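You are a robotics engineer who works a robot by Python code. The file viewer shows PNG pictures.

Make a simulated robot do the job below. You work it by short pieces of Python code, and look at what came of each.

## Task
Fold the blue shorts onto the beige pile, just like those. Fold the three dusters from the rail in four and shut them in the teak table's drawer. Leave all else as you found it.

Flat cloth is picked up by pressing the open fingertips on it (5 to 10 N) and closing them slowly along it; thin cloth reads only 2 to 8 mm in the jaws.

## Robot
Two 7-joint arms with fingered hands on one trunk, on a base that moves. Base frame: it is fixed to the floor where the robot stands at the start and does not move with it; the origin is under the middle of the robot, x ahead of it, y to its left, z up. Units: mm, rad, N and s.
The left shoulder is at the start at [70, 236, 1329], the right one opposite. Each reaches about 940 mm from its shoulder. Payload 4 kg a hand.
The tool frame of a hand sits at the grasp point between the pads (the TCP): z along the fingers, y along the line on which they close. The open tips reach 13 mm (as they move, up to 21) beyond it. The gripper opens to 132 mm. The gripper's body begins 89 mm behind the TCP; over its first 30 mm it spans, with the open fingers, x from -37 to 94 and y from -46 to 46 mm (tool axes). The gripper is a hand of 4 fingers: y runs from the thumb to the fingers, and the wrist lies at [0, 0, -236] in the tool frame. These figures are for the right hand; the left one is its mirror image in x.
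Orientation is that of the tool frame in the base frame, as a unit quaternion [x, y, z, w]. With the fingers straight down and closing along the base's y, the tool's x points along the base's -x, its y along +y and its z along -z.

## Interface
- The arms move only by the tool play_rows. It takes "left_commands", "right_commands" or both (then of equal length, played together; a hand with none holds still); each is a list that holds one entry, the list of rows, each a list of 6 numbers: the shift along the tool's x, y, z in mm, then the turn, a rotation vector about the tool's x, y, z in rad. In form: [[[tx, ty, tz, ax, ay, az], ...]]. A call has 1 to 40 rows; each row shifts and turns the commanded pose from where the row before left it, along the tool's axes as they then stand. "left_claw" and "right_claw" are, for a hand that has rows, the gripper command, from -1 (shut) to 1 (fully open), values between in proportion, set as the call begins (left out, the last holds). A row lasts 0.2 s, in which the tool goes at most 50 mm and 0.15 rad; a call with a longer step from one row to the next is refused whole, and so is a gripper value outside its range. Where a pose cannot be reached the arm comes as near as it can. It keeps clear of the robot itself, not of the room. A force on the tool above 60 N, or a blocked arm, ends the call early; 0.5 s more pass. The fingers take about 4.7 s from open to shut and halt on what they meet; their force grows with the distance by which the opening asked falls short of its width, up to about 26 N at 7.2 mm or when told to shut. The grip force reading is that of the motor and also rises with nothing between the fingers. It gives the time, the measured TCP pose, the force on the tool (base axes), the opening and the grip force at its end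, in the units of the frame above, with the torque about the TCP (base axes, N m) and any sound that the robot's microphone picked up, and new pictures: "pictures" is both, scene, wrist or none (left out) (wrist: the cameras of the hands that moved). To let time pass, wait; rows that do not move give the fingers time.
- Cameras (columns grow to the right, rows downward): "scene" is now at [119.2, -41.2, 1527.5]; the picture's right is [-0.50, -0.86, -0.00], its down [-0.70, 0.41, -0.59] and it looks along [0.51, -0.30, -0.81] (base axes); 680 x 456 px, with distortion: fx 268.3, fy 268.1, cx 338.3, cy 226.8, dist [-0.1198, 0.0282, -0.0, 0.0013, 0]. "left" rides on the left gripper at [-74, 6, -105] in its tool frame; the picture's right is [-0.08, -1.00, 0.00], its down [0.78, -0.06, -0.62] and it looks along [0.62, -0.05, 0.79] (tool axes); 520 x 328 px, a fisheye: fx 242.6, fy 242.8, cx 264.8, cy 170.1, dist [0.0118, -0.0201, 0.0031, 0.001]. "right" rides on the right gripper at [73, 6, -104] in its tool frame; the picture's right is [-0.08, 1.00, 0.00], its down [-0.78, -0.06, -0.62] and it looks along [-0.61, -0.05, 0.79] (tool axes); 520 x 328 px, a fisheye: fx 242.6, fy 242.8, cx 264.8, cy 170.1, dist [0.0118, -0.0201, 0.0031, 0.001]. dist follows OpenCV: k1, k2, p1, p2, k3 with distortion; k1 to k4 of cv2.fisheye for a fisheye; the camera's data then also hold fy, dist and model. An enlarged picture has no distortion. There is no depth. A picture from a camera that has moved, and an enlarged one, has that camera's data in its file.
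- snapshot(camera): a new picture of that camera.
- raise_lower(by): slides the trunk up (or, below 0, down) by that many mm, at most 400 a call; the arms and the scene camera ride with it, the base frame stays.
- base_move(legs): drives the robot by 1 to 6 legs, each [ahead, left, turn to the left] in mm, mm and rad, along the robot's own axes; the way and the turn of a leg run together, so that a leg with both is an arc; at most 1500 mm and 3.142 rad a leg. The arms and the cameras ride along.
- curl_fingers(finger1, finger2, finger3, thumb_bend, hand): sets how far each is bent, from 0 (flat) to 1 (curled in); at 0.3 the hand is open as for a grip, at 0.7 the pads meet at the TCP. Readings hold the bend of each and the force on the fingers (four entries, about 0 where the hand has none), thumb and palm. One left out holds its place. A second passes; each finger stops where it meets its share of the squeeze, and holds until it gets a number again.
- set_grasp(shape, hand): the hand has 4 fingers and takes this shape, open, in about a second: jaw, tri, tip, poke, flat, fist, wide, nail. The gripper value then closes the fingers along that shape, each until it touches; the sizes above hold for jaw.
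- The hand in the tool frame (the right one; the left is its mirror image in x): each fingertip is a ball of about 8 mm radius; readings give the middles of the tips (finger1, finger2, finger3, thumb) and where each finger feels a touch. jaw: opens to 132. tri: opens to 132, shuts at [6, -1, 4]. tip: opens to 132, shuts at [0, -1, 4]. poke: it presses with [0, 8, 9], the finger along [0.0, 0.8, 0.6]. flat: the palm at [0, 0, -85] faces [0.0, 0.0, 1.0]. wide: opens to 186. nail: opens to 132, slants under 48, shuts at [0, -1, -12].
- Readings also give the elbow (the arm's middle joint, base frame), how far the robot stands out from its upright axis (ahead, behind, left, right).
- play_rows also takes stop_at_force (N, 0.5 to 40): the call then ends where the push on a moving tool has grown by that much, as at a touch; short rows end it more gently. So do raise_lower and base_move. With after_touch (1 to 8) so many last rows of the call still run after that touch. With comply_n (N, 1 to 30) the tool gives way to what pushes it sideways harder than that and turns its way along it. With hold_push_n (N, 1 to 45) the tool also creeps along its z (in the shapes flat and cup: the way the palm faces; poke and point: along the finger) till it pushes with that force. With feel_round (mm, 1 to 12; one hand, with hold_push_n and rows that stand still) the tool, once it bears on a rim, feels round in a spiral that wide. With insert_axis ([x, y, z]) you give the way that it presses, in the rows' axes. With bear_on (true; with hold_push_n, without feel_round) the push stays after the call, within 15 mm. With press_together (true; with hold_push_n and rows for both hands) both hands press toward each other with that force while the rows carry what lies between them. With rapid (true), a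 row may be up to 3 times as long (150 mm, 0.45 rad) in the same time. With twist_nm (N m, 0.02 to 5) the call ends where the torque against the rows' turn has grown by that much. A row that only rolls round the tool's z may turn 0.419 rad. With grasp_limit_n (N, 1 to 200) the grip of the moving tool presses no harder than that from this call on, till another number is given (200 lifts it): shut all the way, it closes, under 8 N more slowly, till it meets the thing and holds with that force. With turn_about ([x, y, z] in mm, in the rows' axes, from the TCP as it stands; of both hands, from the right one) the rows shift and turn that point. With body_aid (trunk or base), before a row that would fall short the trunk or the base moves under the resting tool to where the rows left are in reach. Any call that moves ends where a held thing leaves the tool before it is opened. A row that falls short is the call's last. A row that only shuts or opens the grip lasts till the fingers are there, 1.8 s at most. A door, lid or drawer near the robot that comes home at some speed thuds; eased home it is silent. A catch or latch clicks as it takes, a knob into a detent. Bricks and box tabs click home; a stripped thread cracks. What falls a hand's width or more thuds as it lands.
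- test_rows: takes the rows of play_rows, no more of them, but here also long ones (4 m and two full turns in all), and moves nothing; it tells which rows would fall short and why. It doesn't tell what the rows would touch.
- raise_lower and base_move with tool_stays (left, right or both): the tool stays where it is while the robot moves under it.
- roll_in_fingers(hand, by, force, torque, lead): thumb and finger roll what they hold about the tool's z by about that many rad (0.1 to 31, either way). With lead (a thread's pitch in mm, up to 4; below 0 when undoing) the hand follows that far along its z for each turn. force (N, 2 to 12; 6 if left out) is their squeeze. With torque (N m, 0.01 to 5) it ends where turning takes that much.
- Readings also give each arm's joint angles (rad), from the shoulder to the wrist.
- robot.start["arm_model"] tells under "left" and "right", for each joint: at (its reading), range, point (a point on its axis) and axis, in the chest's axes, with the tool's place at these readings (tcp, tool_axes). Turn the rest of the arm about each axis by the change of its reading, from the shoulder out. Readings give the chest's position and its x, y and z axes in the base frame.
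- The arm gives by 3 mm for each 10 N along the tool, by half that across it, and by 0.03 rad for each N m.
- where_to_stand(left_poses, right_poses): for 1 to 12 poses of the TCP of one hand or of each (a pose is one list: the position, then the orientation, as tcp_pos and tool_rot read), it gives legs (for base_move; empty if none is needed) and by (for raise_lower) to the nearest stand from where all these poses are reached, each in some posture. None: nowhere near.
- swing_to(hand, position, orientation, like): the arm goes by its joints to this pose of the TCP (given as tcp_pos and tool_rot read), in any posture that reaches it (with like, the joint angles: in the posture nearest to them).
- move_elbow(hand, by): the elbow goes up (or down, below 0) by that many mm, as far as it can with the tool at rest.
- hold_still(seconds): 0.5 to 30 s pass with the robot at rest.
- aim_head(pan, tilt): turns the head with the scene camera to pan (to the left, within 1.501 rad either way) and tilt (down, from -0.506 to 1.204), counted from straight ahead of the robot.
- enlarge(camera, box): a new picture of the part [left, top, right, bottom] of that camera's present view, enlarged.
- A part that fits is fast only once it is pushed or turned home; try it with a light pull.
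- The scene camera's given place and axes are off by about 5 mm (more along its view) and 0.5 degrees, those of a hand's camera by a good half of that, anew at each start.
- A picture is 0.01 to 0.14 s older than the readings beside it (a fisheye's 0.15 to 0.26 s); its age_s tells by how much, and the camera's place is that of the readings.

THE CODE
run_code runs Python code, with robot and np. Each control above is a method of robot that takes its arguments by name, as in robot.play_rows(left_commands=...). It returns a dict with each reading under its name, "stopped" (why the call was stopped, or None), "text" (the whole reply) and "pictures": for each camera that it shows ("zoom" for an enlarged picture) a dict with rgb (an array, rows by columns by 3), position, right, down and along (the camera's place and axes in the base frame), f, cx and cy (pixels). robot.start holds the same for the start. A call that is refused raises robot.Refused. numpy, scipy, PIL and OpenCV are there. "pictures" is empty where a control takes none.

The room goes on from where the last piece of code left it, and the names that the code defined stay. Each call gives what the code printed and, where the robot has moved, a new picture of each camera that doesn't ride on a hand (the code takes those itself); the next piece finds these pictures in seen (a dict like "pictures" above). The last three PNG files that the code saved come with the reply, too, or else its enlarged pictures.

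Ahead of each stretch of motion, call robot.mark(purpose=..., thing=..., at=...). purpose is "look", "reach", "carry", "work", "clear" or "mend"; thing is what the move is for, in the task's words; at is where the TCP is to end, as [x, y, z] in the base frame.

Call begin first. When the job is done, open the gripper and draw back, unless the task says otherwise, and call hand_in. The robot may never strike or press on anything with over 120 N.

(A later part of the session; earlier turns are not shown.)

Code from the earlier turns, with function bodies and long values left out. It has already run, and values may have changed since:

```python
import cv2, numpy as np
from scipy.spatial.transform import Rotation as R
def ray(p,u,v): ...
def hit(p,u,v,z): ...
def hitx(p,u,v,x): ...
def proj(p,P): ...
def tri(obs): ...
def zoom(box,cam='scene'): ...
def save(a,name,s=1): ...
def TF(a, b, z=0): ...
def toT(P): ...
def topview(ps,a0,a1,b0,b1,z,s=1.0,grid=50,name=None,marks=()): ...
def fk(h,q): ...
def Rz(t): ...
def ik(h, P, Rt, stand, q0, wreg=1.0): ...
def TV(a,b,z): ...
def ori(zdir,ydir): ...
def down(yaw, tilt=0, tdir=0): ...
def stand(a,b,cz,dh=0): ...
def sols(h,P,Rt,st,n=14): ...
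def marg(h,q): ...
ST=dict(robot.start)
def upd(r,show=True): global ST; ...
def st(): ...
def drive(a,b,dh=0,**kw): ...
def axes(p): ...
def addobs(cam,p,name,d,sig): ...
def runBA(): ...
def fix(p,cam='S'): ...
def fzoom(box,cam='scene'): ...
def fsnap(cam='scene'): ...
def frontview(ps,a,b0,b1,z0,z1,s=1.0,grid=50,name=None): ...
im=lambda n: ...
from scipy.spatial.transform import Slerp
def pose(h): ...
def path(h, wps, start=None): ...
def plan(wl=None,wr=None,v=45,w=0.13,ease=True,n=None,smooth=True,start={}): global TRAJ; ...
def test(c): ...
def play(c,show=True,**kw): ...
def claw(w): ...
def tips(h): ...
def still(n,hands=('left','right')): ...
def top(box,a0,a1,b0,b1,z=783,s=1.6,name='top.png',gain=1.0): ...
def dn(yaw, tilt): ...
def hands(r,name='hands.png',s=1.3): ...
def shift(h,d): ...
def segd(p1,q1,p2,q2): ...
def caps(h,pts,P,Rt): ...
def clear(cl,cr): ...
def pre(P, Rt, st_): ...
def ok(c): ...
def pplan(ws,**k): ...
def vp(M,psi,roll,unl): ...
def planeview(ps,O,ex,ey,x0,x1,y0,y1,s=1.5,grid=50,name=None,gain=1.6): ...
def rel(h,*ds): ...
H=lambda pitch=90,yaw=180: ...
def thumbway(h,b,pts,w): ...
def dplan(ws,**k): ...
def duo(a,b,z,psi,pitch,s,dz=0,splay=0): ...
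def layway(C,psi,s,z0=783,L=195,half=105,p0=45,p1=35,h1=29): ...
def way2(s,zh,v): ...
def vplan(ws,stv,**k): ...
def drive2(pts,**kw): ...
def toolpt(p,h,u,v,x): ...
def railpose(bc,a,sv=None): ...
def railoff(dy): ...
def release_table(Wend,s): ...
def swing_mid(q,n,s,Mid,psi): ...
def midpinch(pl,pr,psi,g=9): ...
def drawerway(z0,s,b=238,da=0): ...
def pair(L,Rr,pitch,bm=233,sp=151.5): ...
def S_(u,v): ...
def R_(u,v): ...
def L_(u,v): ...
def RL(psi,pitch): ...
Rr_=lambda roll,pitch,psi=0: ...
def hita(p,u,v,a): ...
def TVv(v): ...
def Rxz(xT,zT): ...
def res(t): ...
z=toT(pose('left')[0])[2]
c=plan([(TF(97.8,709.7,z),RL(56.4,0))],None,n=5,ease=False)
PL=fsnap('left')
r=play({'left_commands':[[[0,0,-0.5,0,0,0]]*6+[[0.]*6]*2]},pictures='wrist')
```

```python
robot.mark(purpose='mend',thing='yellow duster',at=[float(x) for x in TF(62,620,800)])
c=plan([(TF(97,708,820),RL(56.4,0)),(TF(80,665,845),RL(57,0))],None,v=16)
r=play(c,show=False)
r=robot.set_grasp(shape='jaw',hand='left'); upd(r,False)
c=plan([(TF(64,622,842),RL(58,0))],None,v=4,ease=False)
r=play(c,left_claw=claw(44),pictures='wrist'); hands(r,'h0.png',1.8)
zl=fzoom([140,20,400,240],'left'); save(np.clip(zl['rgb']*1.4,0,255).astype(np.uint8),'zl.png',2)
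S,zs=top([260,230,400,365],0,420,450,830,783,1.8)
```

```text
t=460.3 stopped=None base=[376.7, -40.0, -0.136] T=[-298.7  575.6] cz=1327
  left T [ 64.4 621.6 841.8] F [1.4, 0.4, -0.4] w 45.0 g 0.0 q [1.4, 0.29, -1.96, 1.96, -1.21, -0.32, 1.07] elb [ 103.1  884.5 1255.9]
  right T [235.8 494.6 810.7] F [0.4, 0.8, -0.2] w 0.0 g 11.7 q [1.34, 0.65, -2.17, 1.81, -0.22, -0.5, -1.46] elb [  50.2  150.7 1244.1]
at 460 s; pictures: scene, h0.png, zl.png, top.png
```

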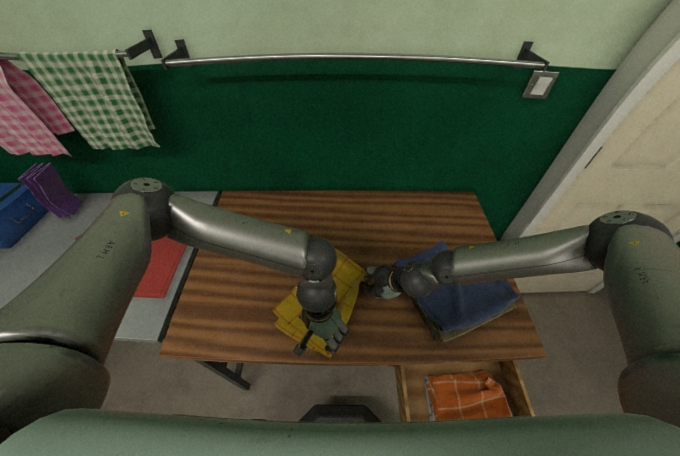

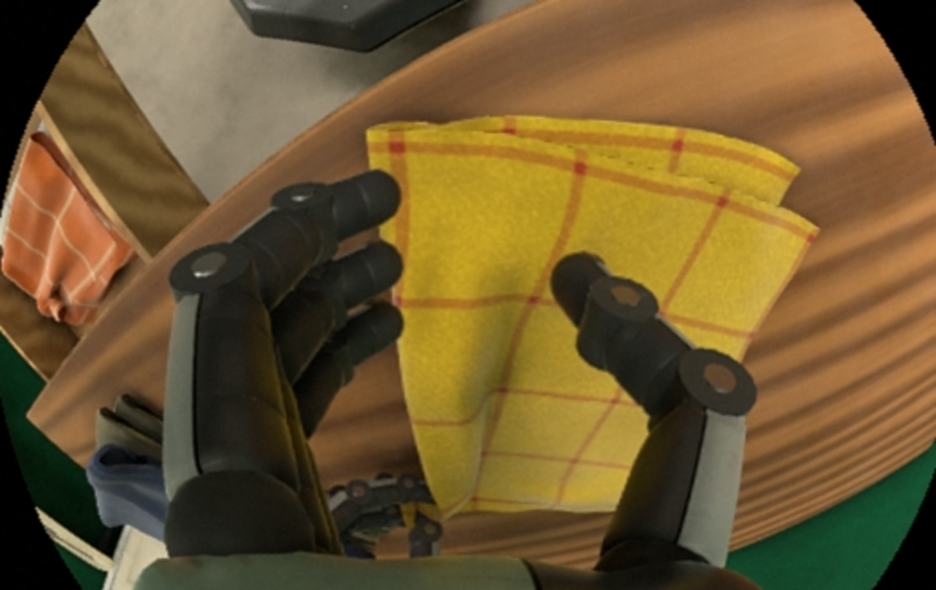

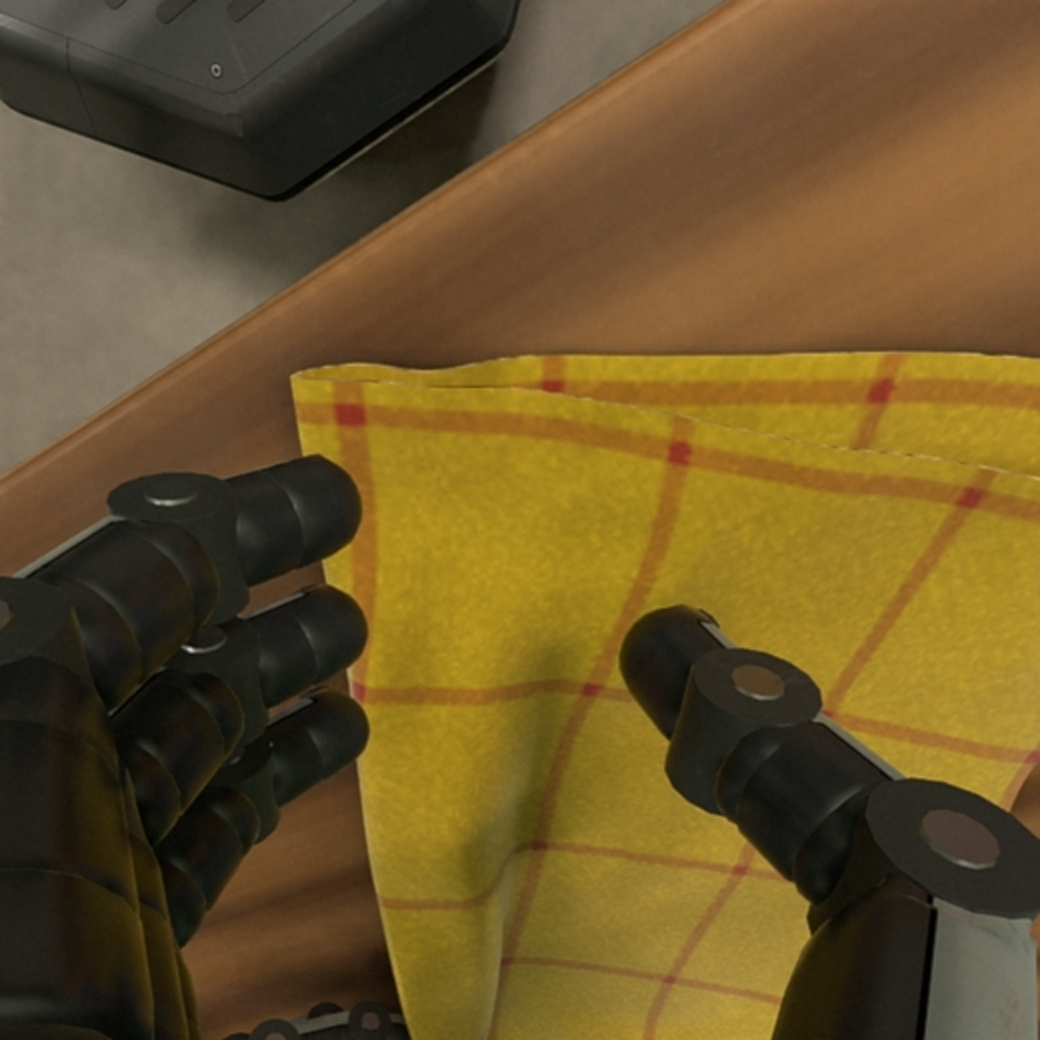

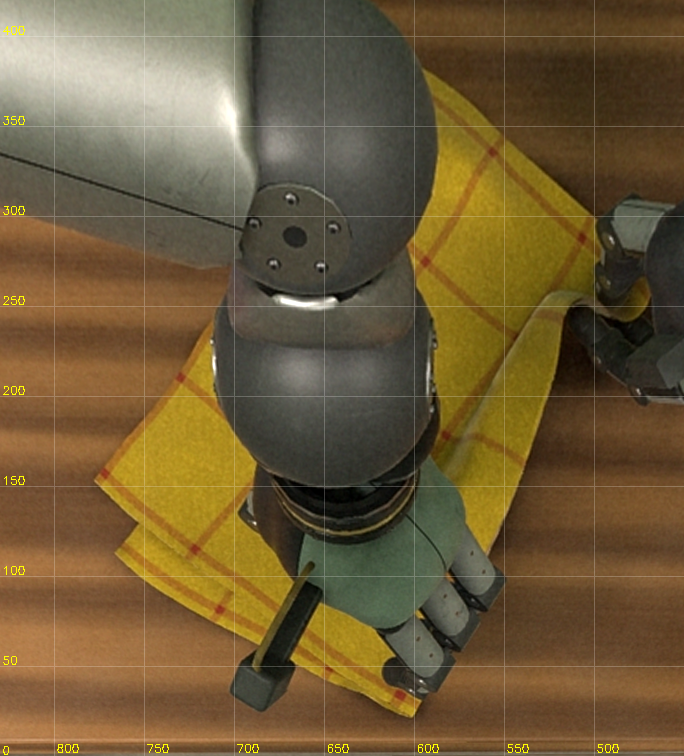

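```python
zr=fzoom([200,215,310,305],'right'); save(np.clip(zr['rgb']*1.7,0,255).astype(np.uint8),'zr.png',2)
zs=fzoom([305,290,375,365]); save(np.clip(zs['rgb']*1.5,0,255).astype(np.uint8),'zs.png',1.5)
print(toT(zl['position']),toT(zr['position']))
```

```text
[ -0.3 658.6 945.8] [234.4 397.9 893.6]
at 460 s; pictures: zr.png, zs.png
```

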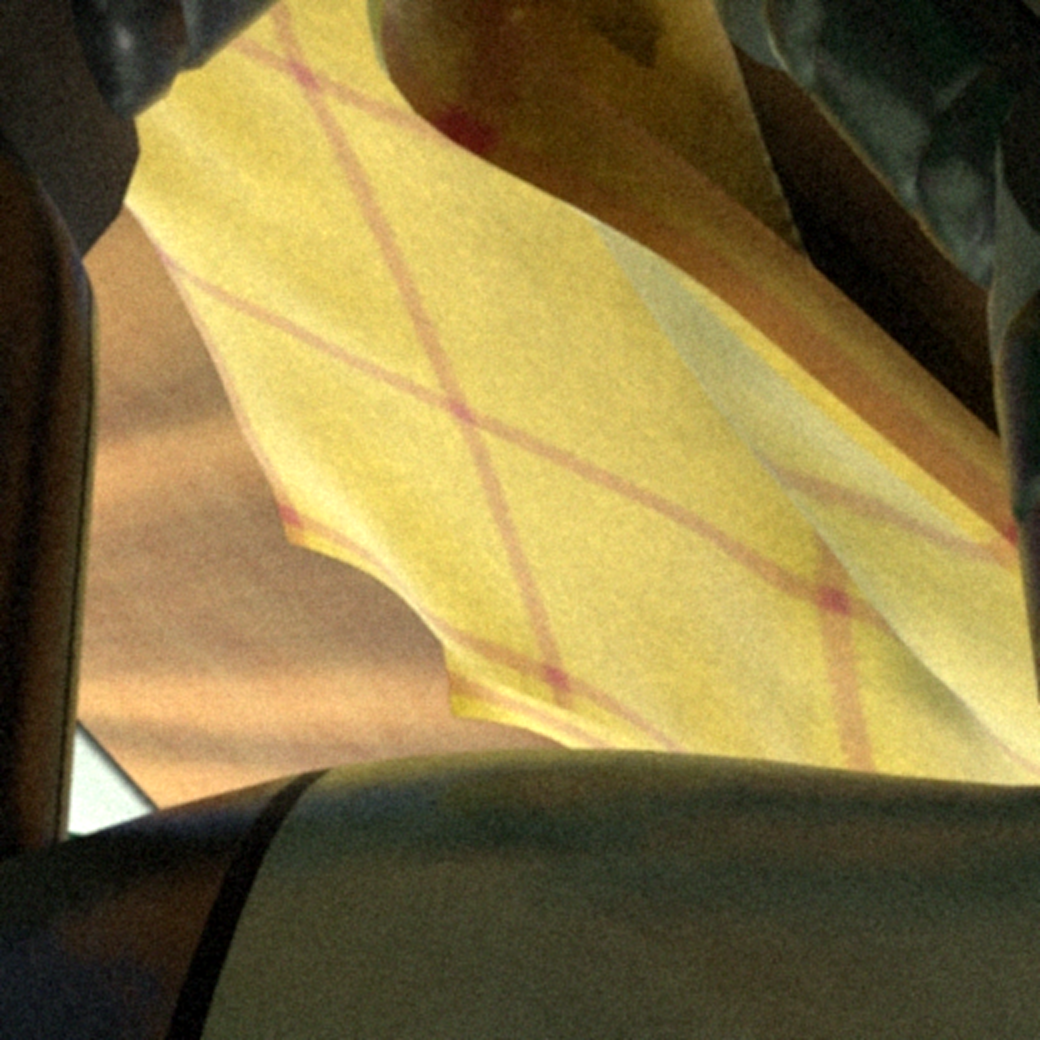

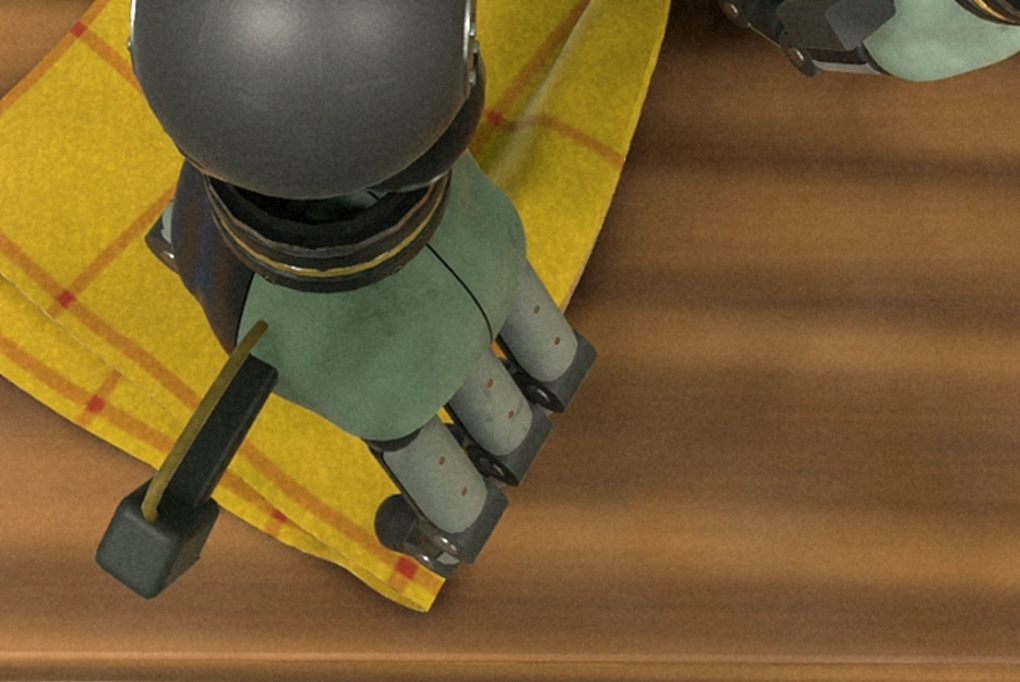

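```python
for k,o in {'Xa':[S_(406,568),L_(350,413)],'endcorner':[S_(428,611),L_(291,377)],'flat':[S_(65,299),L_(971,497)],'botx':[S_(96,404),L_(881,390)],'x2':[S_(494,117),L_(541,847)],'foldmid':[S_(625,160),L_(379,903)]}.items():
    X,e=tri(o); print(k,np.round(toT(X),1),e)
for k,(u,v) in dict(Xb=(358,690),Xb2=(591,690),Xa2=(680,453),edge45=(325,570),str45=(367,565)).items():
    print(k,[np.round(toT(hit(zl,u/2,v/2,z)),1) for z in (785,795,805)])
```

```text
Xa [ 30.5 607.7 785.5] [2.0, 2.0]
endcorner [ 18.7 600.9 785.4] [2.0, 2.0]
flat [115.5 723.4 777.4] [1.3, 1.3]
botx [ 82.3 709.8 774.7] [1.8, 1.8]
x2 [179.6 581.3 778.1] [0.7, 0.7]
foldmid [152.6 537.7 804.2] [1.1, 1.1]
Xb [array([ 90.5, 567.8, 785. ]), array([ 84.8, 573.4, 795. ]), array([ 79.2, 579.1, 805. ])]
Xb2 [array([120.1, 623.9, 785. ]), array([112.6, 626. , 795. ]), array([105.1, 628.2, 805. ])]
Xa2 [array([ 69.3, 666.9, 785. ]), array([ 65. , 666.3, 795. ]), array([ 60.6, 665.8, 805. ])]
edge45 [array([ 56.4, 581.5, 785. ]), array([ 52.9, 586.3, 795. ]), array([ 49.3, 591.1, 805. ])]
str45 [array([ 60. , 591.2, 785. ]), array([ 56.3, 595.4, 795. ]), array([ 52.5, 599.6, 805. ])]
at 460 s; pictures: none, as the robot has not moved
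```

```python
c=plan([(TF(58.5,600,822),RL(63,4)),(TF(58,598.5,799),RL(64,5))],None,v=10,w=0.05)
if ok(c):
    r=play(c,left_claw=claw(36)); print(tips('left'))
    z0_=fzoom([180,70,360,230],'left')
    r=play(still(9,('left',)),left_claw=-1,grasp_limit_n=12)
    z1_=fzoom([180,70,360,230],'left')
    save(np.clip(np.hstack([z0_['rgb'],z1_['rgb']])*1.5,0,255).astype(np.uint8),'z.png',1.7)
    print(tips('left'))
    S,zs=top([260,230,400,365],0,420,450,830,783,1.8)
```

```text
8 rows: every row is in reach
t=462.2 stopped=None base=[376.7, -40.0, -0.136] T=[-298.7  575.6] cz=1328
  left T [ 58.  598.1 798.4] F [1.4, 0.3, -0.1] w 35.7 g 0.2 q [1.35, 0.1, -2.07, 1.8, -1.2, -0.36, 1.25] elb [ 106.3  818.1 1237.8]
  right T [235.5 494.2 810.6] F [0.5, 1.1, -0.4] w 0.0 g 11.8 q [1.34, 0.65, -2.17, 1.8, -0.22, -0.5, -1.46] elb [  51.   150.8 1243.9]
[[ 26.1 585.  791.6]
 [ 46.8 575.2 790.5]
 [ 67.9 564.4 791.3]
 [ 69.9 622.6 796.5]]
t=466.1 stopped=None base=[376.7, -40.0, -0.136] T=[-298.7  575.6] cz=1328
  left T [ 58.3 598.3 799.7] F [1.5, 0.6, 3.1] w 0.0 g 11.6 q [1.35, 0.1, -2.07, 1.8, -1.2, -0.35, 1.25] elb [ 106.1  819.3 1239.1]
  right T [235.5 494.4 810.8] F [0.4, 1.4, -0.3] w 0.0 g 11.6 q [1.34, 0.65, -2.17, 1.8, -0.22, -0.5, -1.46] elb [  51.   150.8 1243.9]
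[[ 40.5 612.7 796.7]
 [ 54.5 590.2 791.6]
 [ 81.2 592.1 797.4]
 [ 61.4 603.6 795.6]]
at 467 s; pictures: scene, z.png, top.png
```

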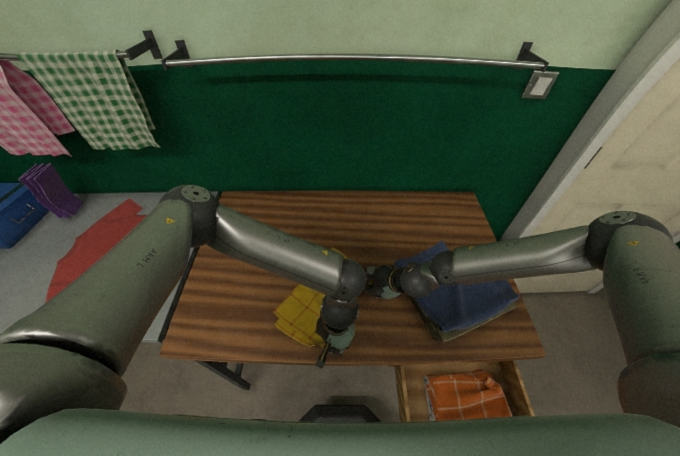

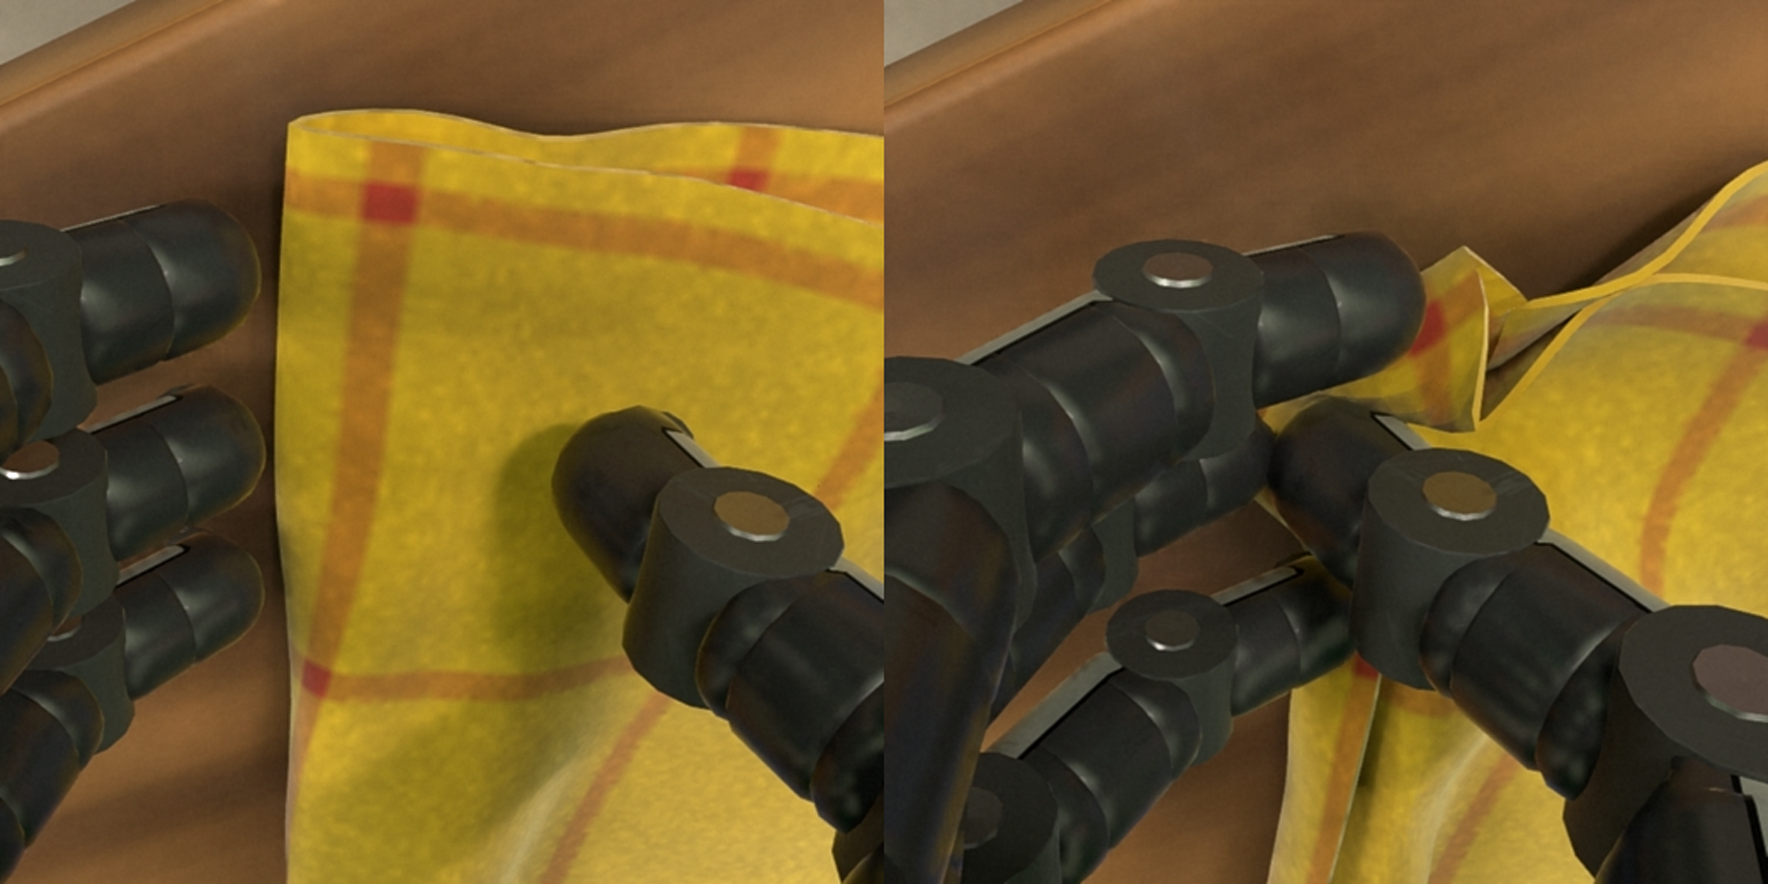

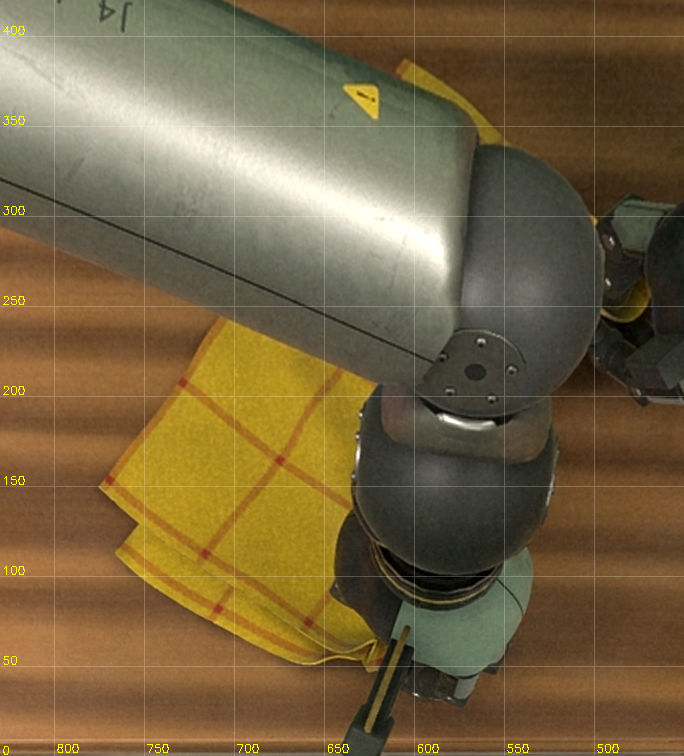

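```python
robot.mark(purpose='mend',thing='yellow duster',at=[float(x) for x in TF(300,840,1030)])
c=plan([(TF(66,610,850),RL(59,18))],[(TF(240,499,850),RL(48,32))],v=12,w=0.06)
if ok(c):
    r=play(c,pictures='wrist'); hands(r)
    z1_=fzoom([170,50,390,250],'left'); save(np.clip(z1_['rgb']*1.4,0,255).astype(np.uint8),'z.png',1.9)
```

```text
7 rows: every row is in reach
t=468.9 stopped=None base=[376.7, -40.0, -0.136] T=[-298.7  575.6] cz=1327
  left T [ 64.7 610.7 848.7] F [1.4, 0.5, -0.1] w 0.0 g 12.0 q [1.57, -0.14, -2.18, 1.87, -1.3, -0.22, 1.48] elb [ 109.6  739.  1308. ]
  right T [240.2 499.1 849.8] F [0.6, 0.6, -0.4] w 0.0 g 11.7 q [1.47, 0.65, -2.15, 1.83, -0.4, -0.36, -1.44] elb [  60.1  152.  1281. ]
at 470 s; pictures: scene, hands.png, z.png
```

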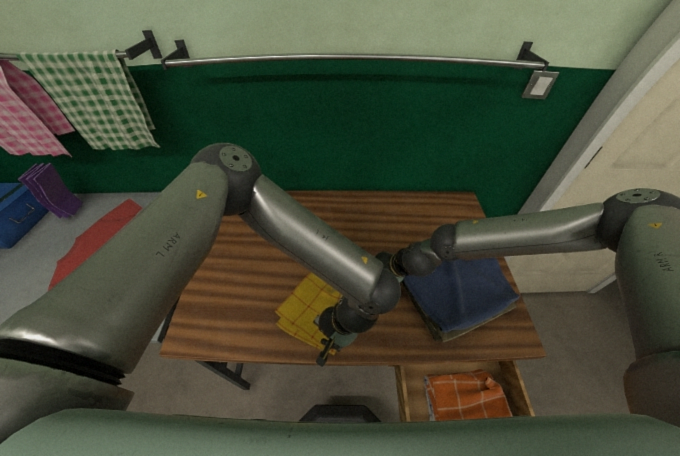

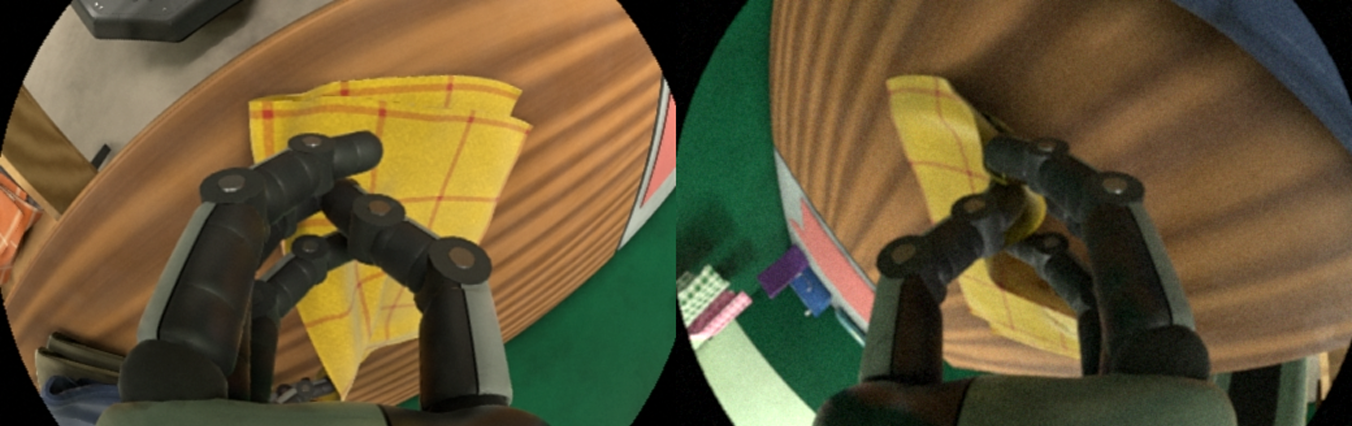

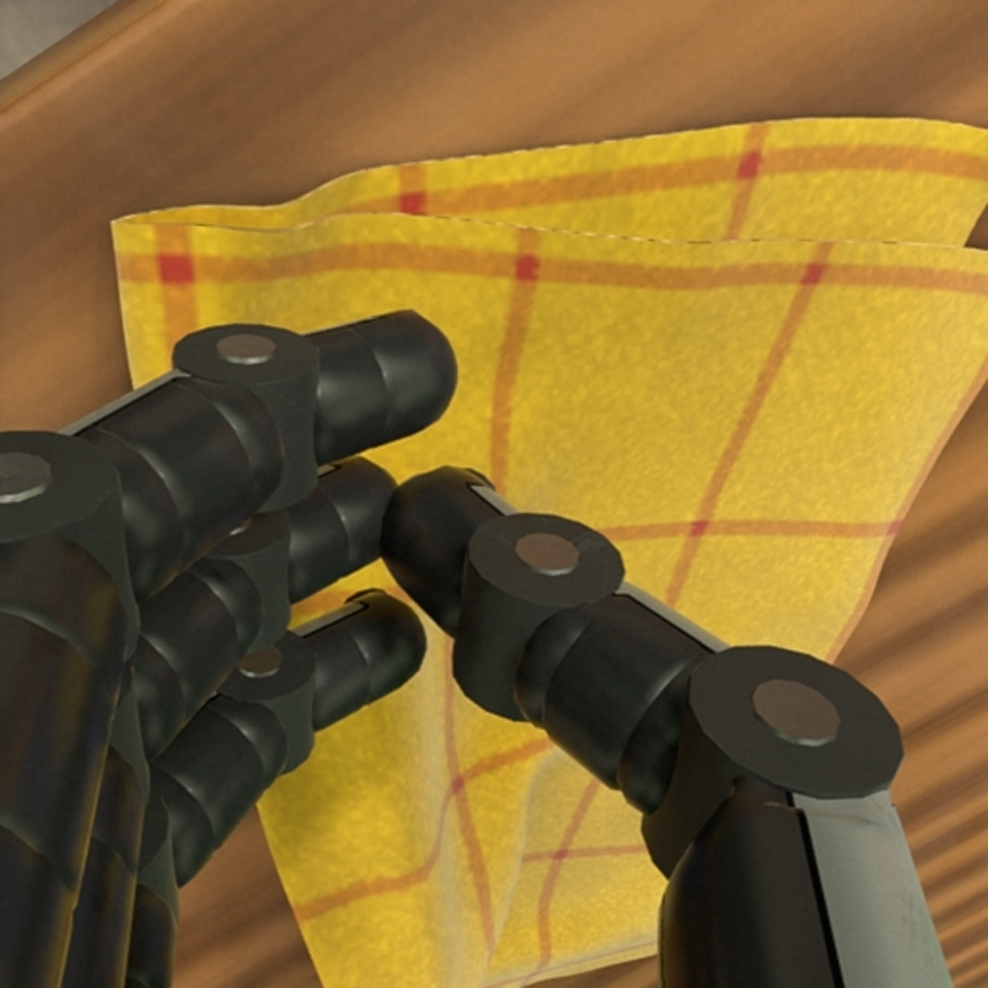

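```python
def Rz3(v,d): 
    c_,s_=np.cos(np.radians(d)),np.sin(np.radians(d)); return np.array([v[0]*c_-v[1]*s_,v[0]*s_+v[1]*c_,v[2]])
Rend=np.array([270,510,1175.]); psiR=50
fL=Rz3(np.array([-0.25,-0.45,0.86]),psiR)
zL=np.array([np.cos(np.radians(-108)),np.sin(np.radians(-108)),0]); zL=zL-fL*(zL@fL); zL/=np.linalg.norm(zL)
RpL=Rxz(fL,zL); Mp=Rend+Rz3(np.array([55,102,-183.]),psiR); preL=Mp-85*zL
print(np.round(fL,2),np.round(zL,2),np.round(Mp),np.round(preL))
sl=Slerp([0,1],R.from_matrix(np.stack([pose('left')[1],RpL])))
wl=[(TF(80,680,915),sl(0.25).as_matrix()),(TF(150,745,985),sl(0.62).as_matrix()),(TF(*preL),RpL)]
wr=[(TF(252,520,940),RL(48,36)),(TF(265,520,1060),RL(49,42)),(TF(*Rend),RL(psiR,46))]
c=plan(wl,wr,v=24,w=0.11)
print(ok(c),ok(plan(wl+[(TF(*(Mp+10*zL)),RpL)],wr+wr[-1:],v=24,w=0.11)))
```

```text
[ 0.2 -0.5  0.9] [-0.4 -0.8 -0.4] [227. 618. 992.] [ 263.  688. 1024.]
19 rows: every row is in reach
23 rows: every row is in reach
True True
at 471 s; pictures: scene
```

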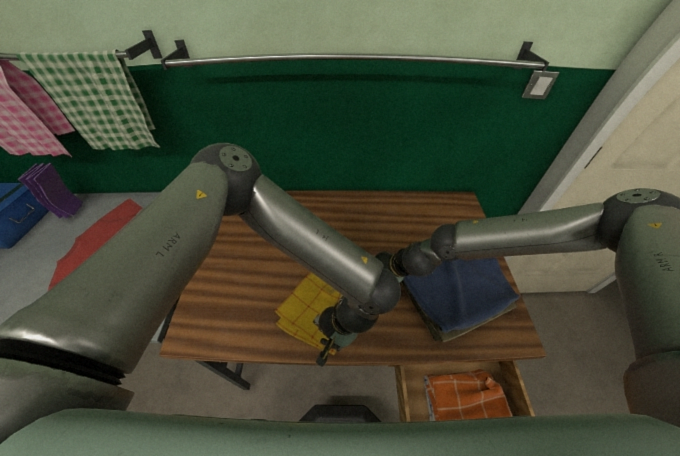

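```python
wl[-1]=(TF(*(Mp-100*zL)),RpL); c=plan(wl,wr,v=24,w=0.11)
robot.mark(purpose='mend',thing='yellow duster',at=[float(x) for x in TF(*Mp)])
r=play(c,left_claw=claw(44),pictures='wrist'); hands(r)
zl=fzoom([130,40,400,280],'left'); save(np.clip(zl['rgb']*1.4,0,255).astype(np.uint8),'zl.png',2)
zs=fzoom([270,150,440,300]); save(np.clip(zs['rgb']*1.4,0,255).astype(np.uint8),'zs.png',1.5)
```

```text
t=475.8 stopped=None base=[376.7, -40.0, -0.136] T=[-298.7  575.6] cz=1328
  left T [ 269.2  700.9 1030.4] F [-0.2, 2.7, -0.9] w 44.4 g 0.0 q [1.56, 0.57, -2.13, 1.06, -0.51, 1.42, -0.6] elb [  75.8  977.4 1309.1]
  right T [ 270.5  509.3 1175. ] F [0.9, 1.1, -0.7] w 0.0 g 12.1 q [1.99, 0.9, -1.86, 2.14, -0.73, -0.07, -1.17] elb [  -7.4   86.9 1416.9]
at 477 s; pictures: scene, hands.png, zl.png, zs.png
```

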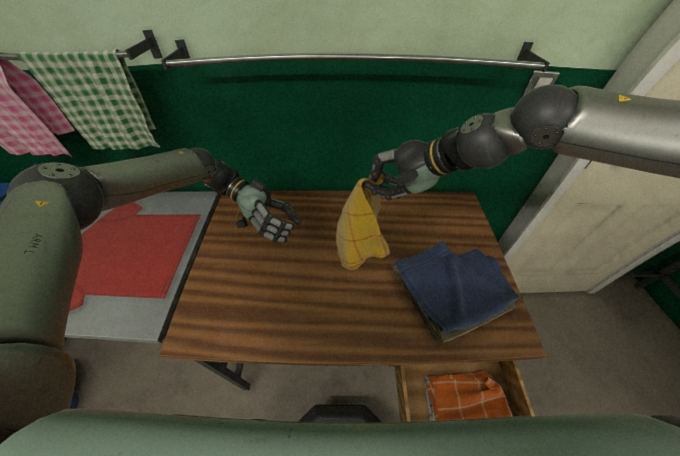

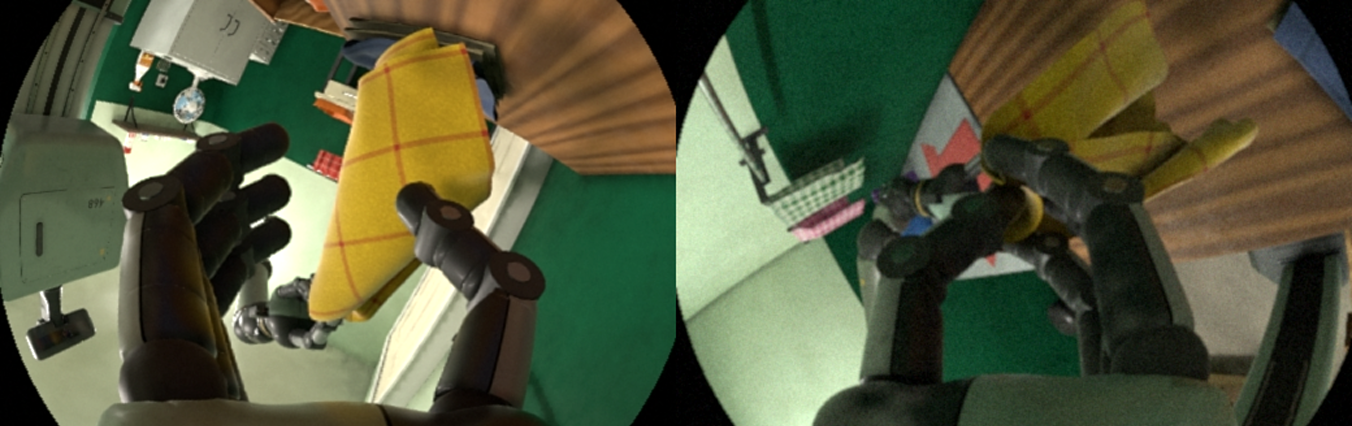

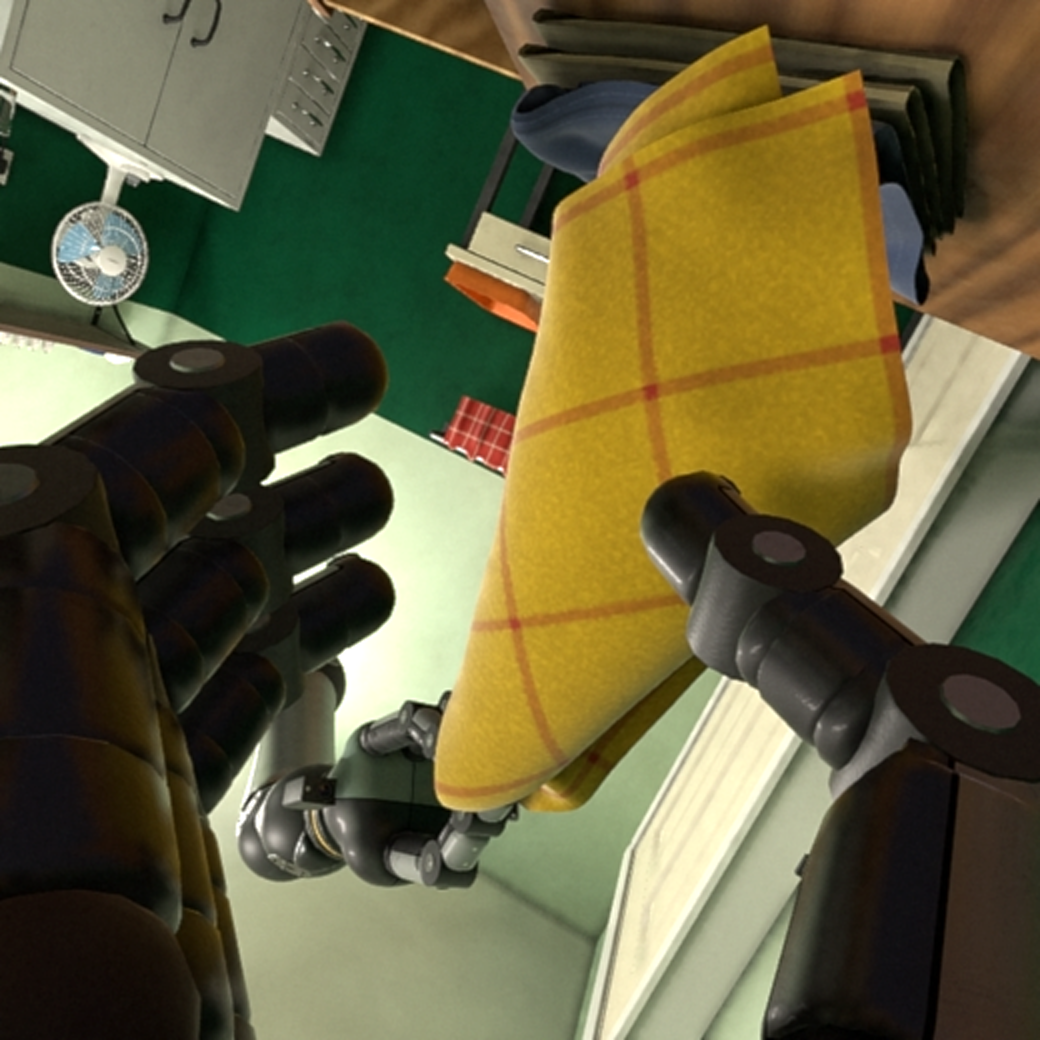

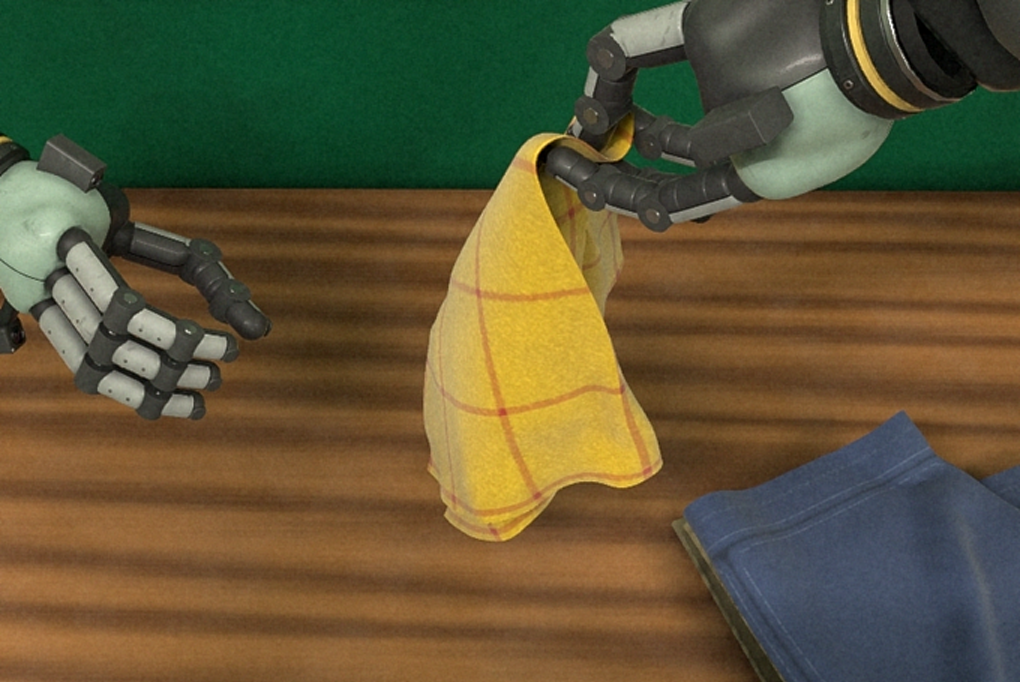

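```python
zr=fzoom([340,40,480,170],'right'); save(np.clip(zr['rgb']*1.8,0,255).astype(np.uint8),'zr.png',2)
zs=fzoom([325,205,400,280]); save(np.clip(zs['rgb']*1.4,0,255).astype(np.uint8),'zs.png',1.5)
```

```text
at 477 s; pictures: zr.png, zs.png
```

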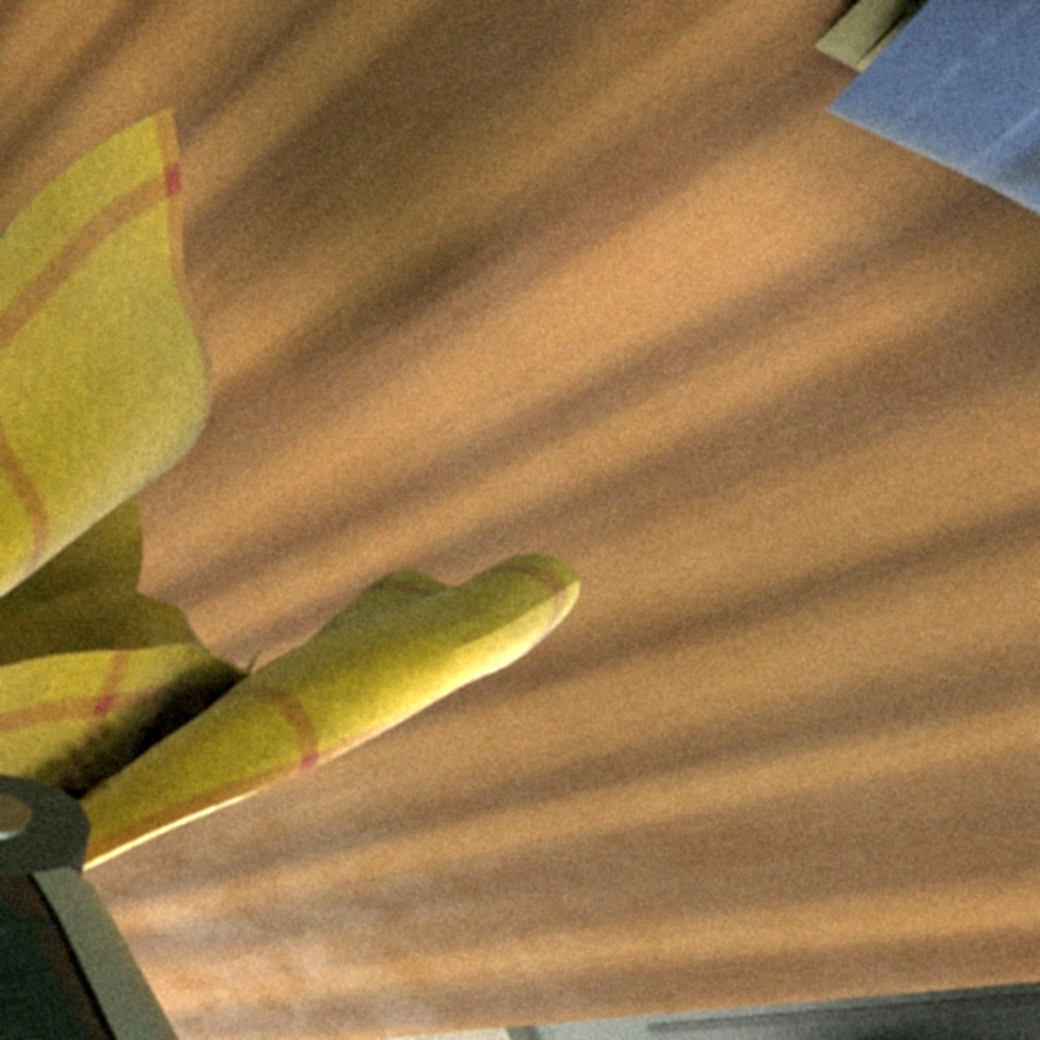

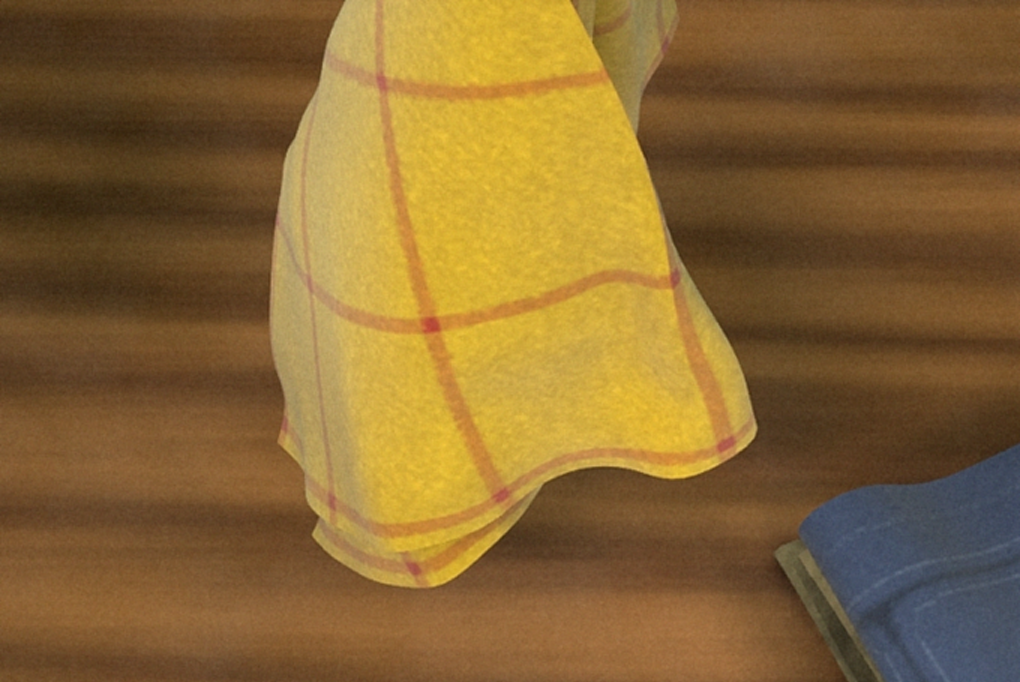

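```python
Q={}
for k,o in {'X2':[S_(676,277),R_(309,762)],'Mend':[S_(757,425),R_(560,570)],'f1':[S_(502,496),L_(555,222)],'f2':[S_(332,500),L_(631,179)],'f3':[S_(308,288),L_(651,391)],'cornerI':[S_(279,441),L_(860,71)],'cornerO':[S_(313,533),L_(767,27)]}.items():
    X,e=tri(o); Q[k]=toT(X); print(k,np.round(toT(X),1),e)
for k,(u,v) in dict(X1=(727,444),X2f=(431,325),X1f=(502,496),bump=(670,462)).items(): print(k,[np.round(toT(hit(zs,u/1.5,v/1.5,z))) for z in (940,960,980,1000,1020)])
```

```text
X2 [ 225.9  487.8 1053.5] [5.5, 5.5]
Mend [229.5 458.6 984.2] [7.4, 7.4]
f1 [208.1 526.7 951.7] [13.2, 13.2]
f2 [230.9 570.5 933.2] [2.3, 2.3]
f3 [266.8 577.3 990.6] [0.9, 0.9]
cornerI [282.1 586.7 890.2] [2.1, 2.1]
cornerO [251.5 576.  882.7] [2.8, 2.8]
X1 [array([250., 452., 940.]), array([236., 456., 960.]), array([222., 461., 980.]), array([ 208.,  465., 1000.]), array([ 194.,  469., 1020.])]
X2f [array([294., 539., 940.]), array([278., 540., 960.]), array([263., 542., 980.]), array([ 247.,  543., 1000.]), array([ 232.,  544., 1020.])]
X1f [array([231., 520., 940.]), array([217., 522., 960.]), array([204., 524., 980.]), array([ 191.,  526., 1000.]), array([ 177.,  528., 1020.])]
bump [array([243., 470., 940.]), array([229., 473., 960.]), array([216., 477., 980.]), array([ 202.,  481., 1000.]), array([ 188.,  484., 1020.])]
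at 477 s; pictures: none, as the robot has not moved
```

```python
dth=-75; Rend=np.array([355,490,1200.]); R0=toT(pose('right')[0])
Mp=Rend+Rz3(np.array([-51,-41,-170.]),dth); fL=Rz3(np.array([0.18,0.32,0.93]),dth)
az=np.radians(-14); zL=np.array([np.cos(az),np.sin(az),0]); zL=zL-fL*(zL@fL); zL/=np.linalg.norm(zL)
RpL=Rxz(fL,zL); preL=Mp-70*zL
print(np.round(fL,2),np.round(zL,2),np.round(Mp),np.round(preL), np.round(toT(TF(0,0,0)+RpL[:,1]*100)))
sl=Slerp([0,1],R.from_matrix(np.stack([pose('left')[1],RpL])))
wl=[(TF(235,630,1040),sl(0.5).as_matrix()),(TF(*preL),RpL)]
wr=[(TF(315,500,1192),RL(12,46)),(TF(*Rend),RL(50+dth,46))]
c=plan(wl,wr,v=24,w=0.1)
if ok(c) and ok(plan(wl+[(TF(*(Mp+10*zL)),RpL)],wr+wr[-1:],v=24,w=0.11)):
    robot.mark(purpose='mend',thing='yellow duster',at=[float(x) for x in TF(*Mp)])
    r=play(c,pictures='wrist'); hands(r)
    zl=fzoom([130,40,400,280],'left'); save(np.clip(zl['rgb']*1.4,0,255).astype(np.uint8),'zl.png',2)
    zs=fzoom([270,150,440,300]); save(np.clip(zs['rgb']*1.4,0,255).astype(np.uint8),'zs.png',1.5)
```

```text
[ 0.4 -0.1  0.9] [ 0.9 -0.2 -0.4] [ 302.  529. 1030.] [ 239.  544. 1056.] [-24. -97.  -0.]
19 rows: every row is in reach
21 rows: every row is in reach
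t=482.4 stopped=None base=[376.7, -40.0, -0.136] T=[-298.7  575.6] cz=1327
  left T [ 239.5  544.8 1055.6] F [1.3, 1.9, 0.9] w 44.4 g 0.1 q [1.65, 0.08, -2.55, 2.13, 1.39, -1.56, -0.47] elb [ 118.   822.1 1330. ]
  right T [ 354.3  489.9 1200.8] F [0.9, 0.1, -0.8] w 0.0 g 11.9 q [2.28, 0.05, -2.15, 1.71, -1.3, -0.1, 0.42] elb [  44.8  349.6 1541. ]
at 484 s; pictures: scene, hands.png, zl.png, zs.png
```

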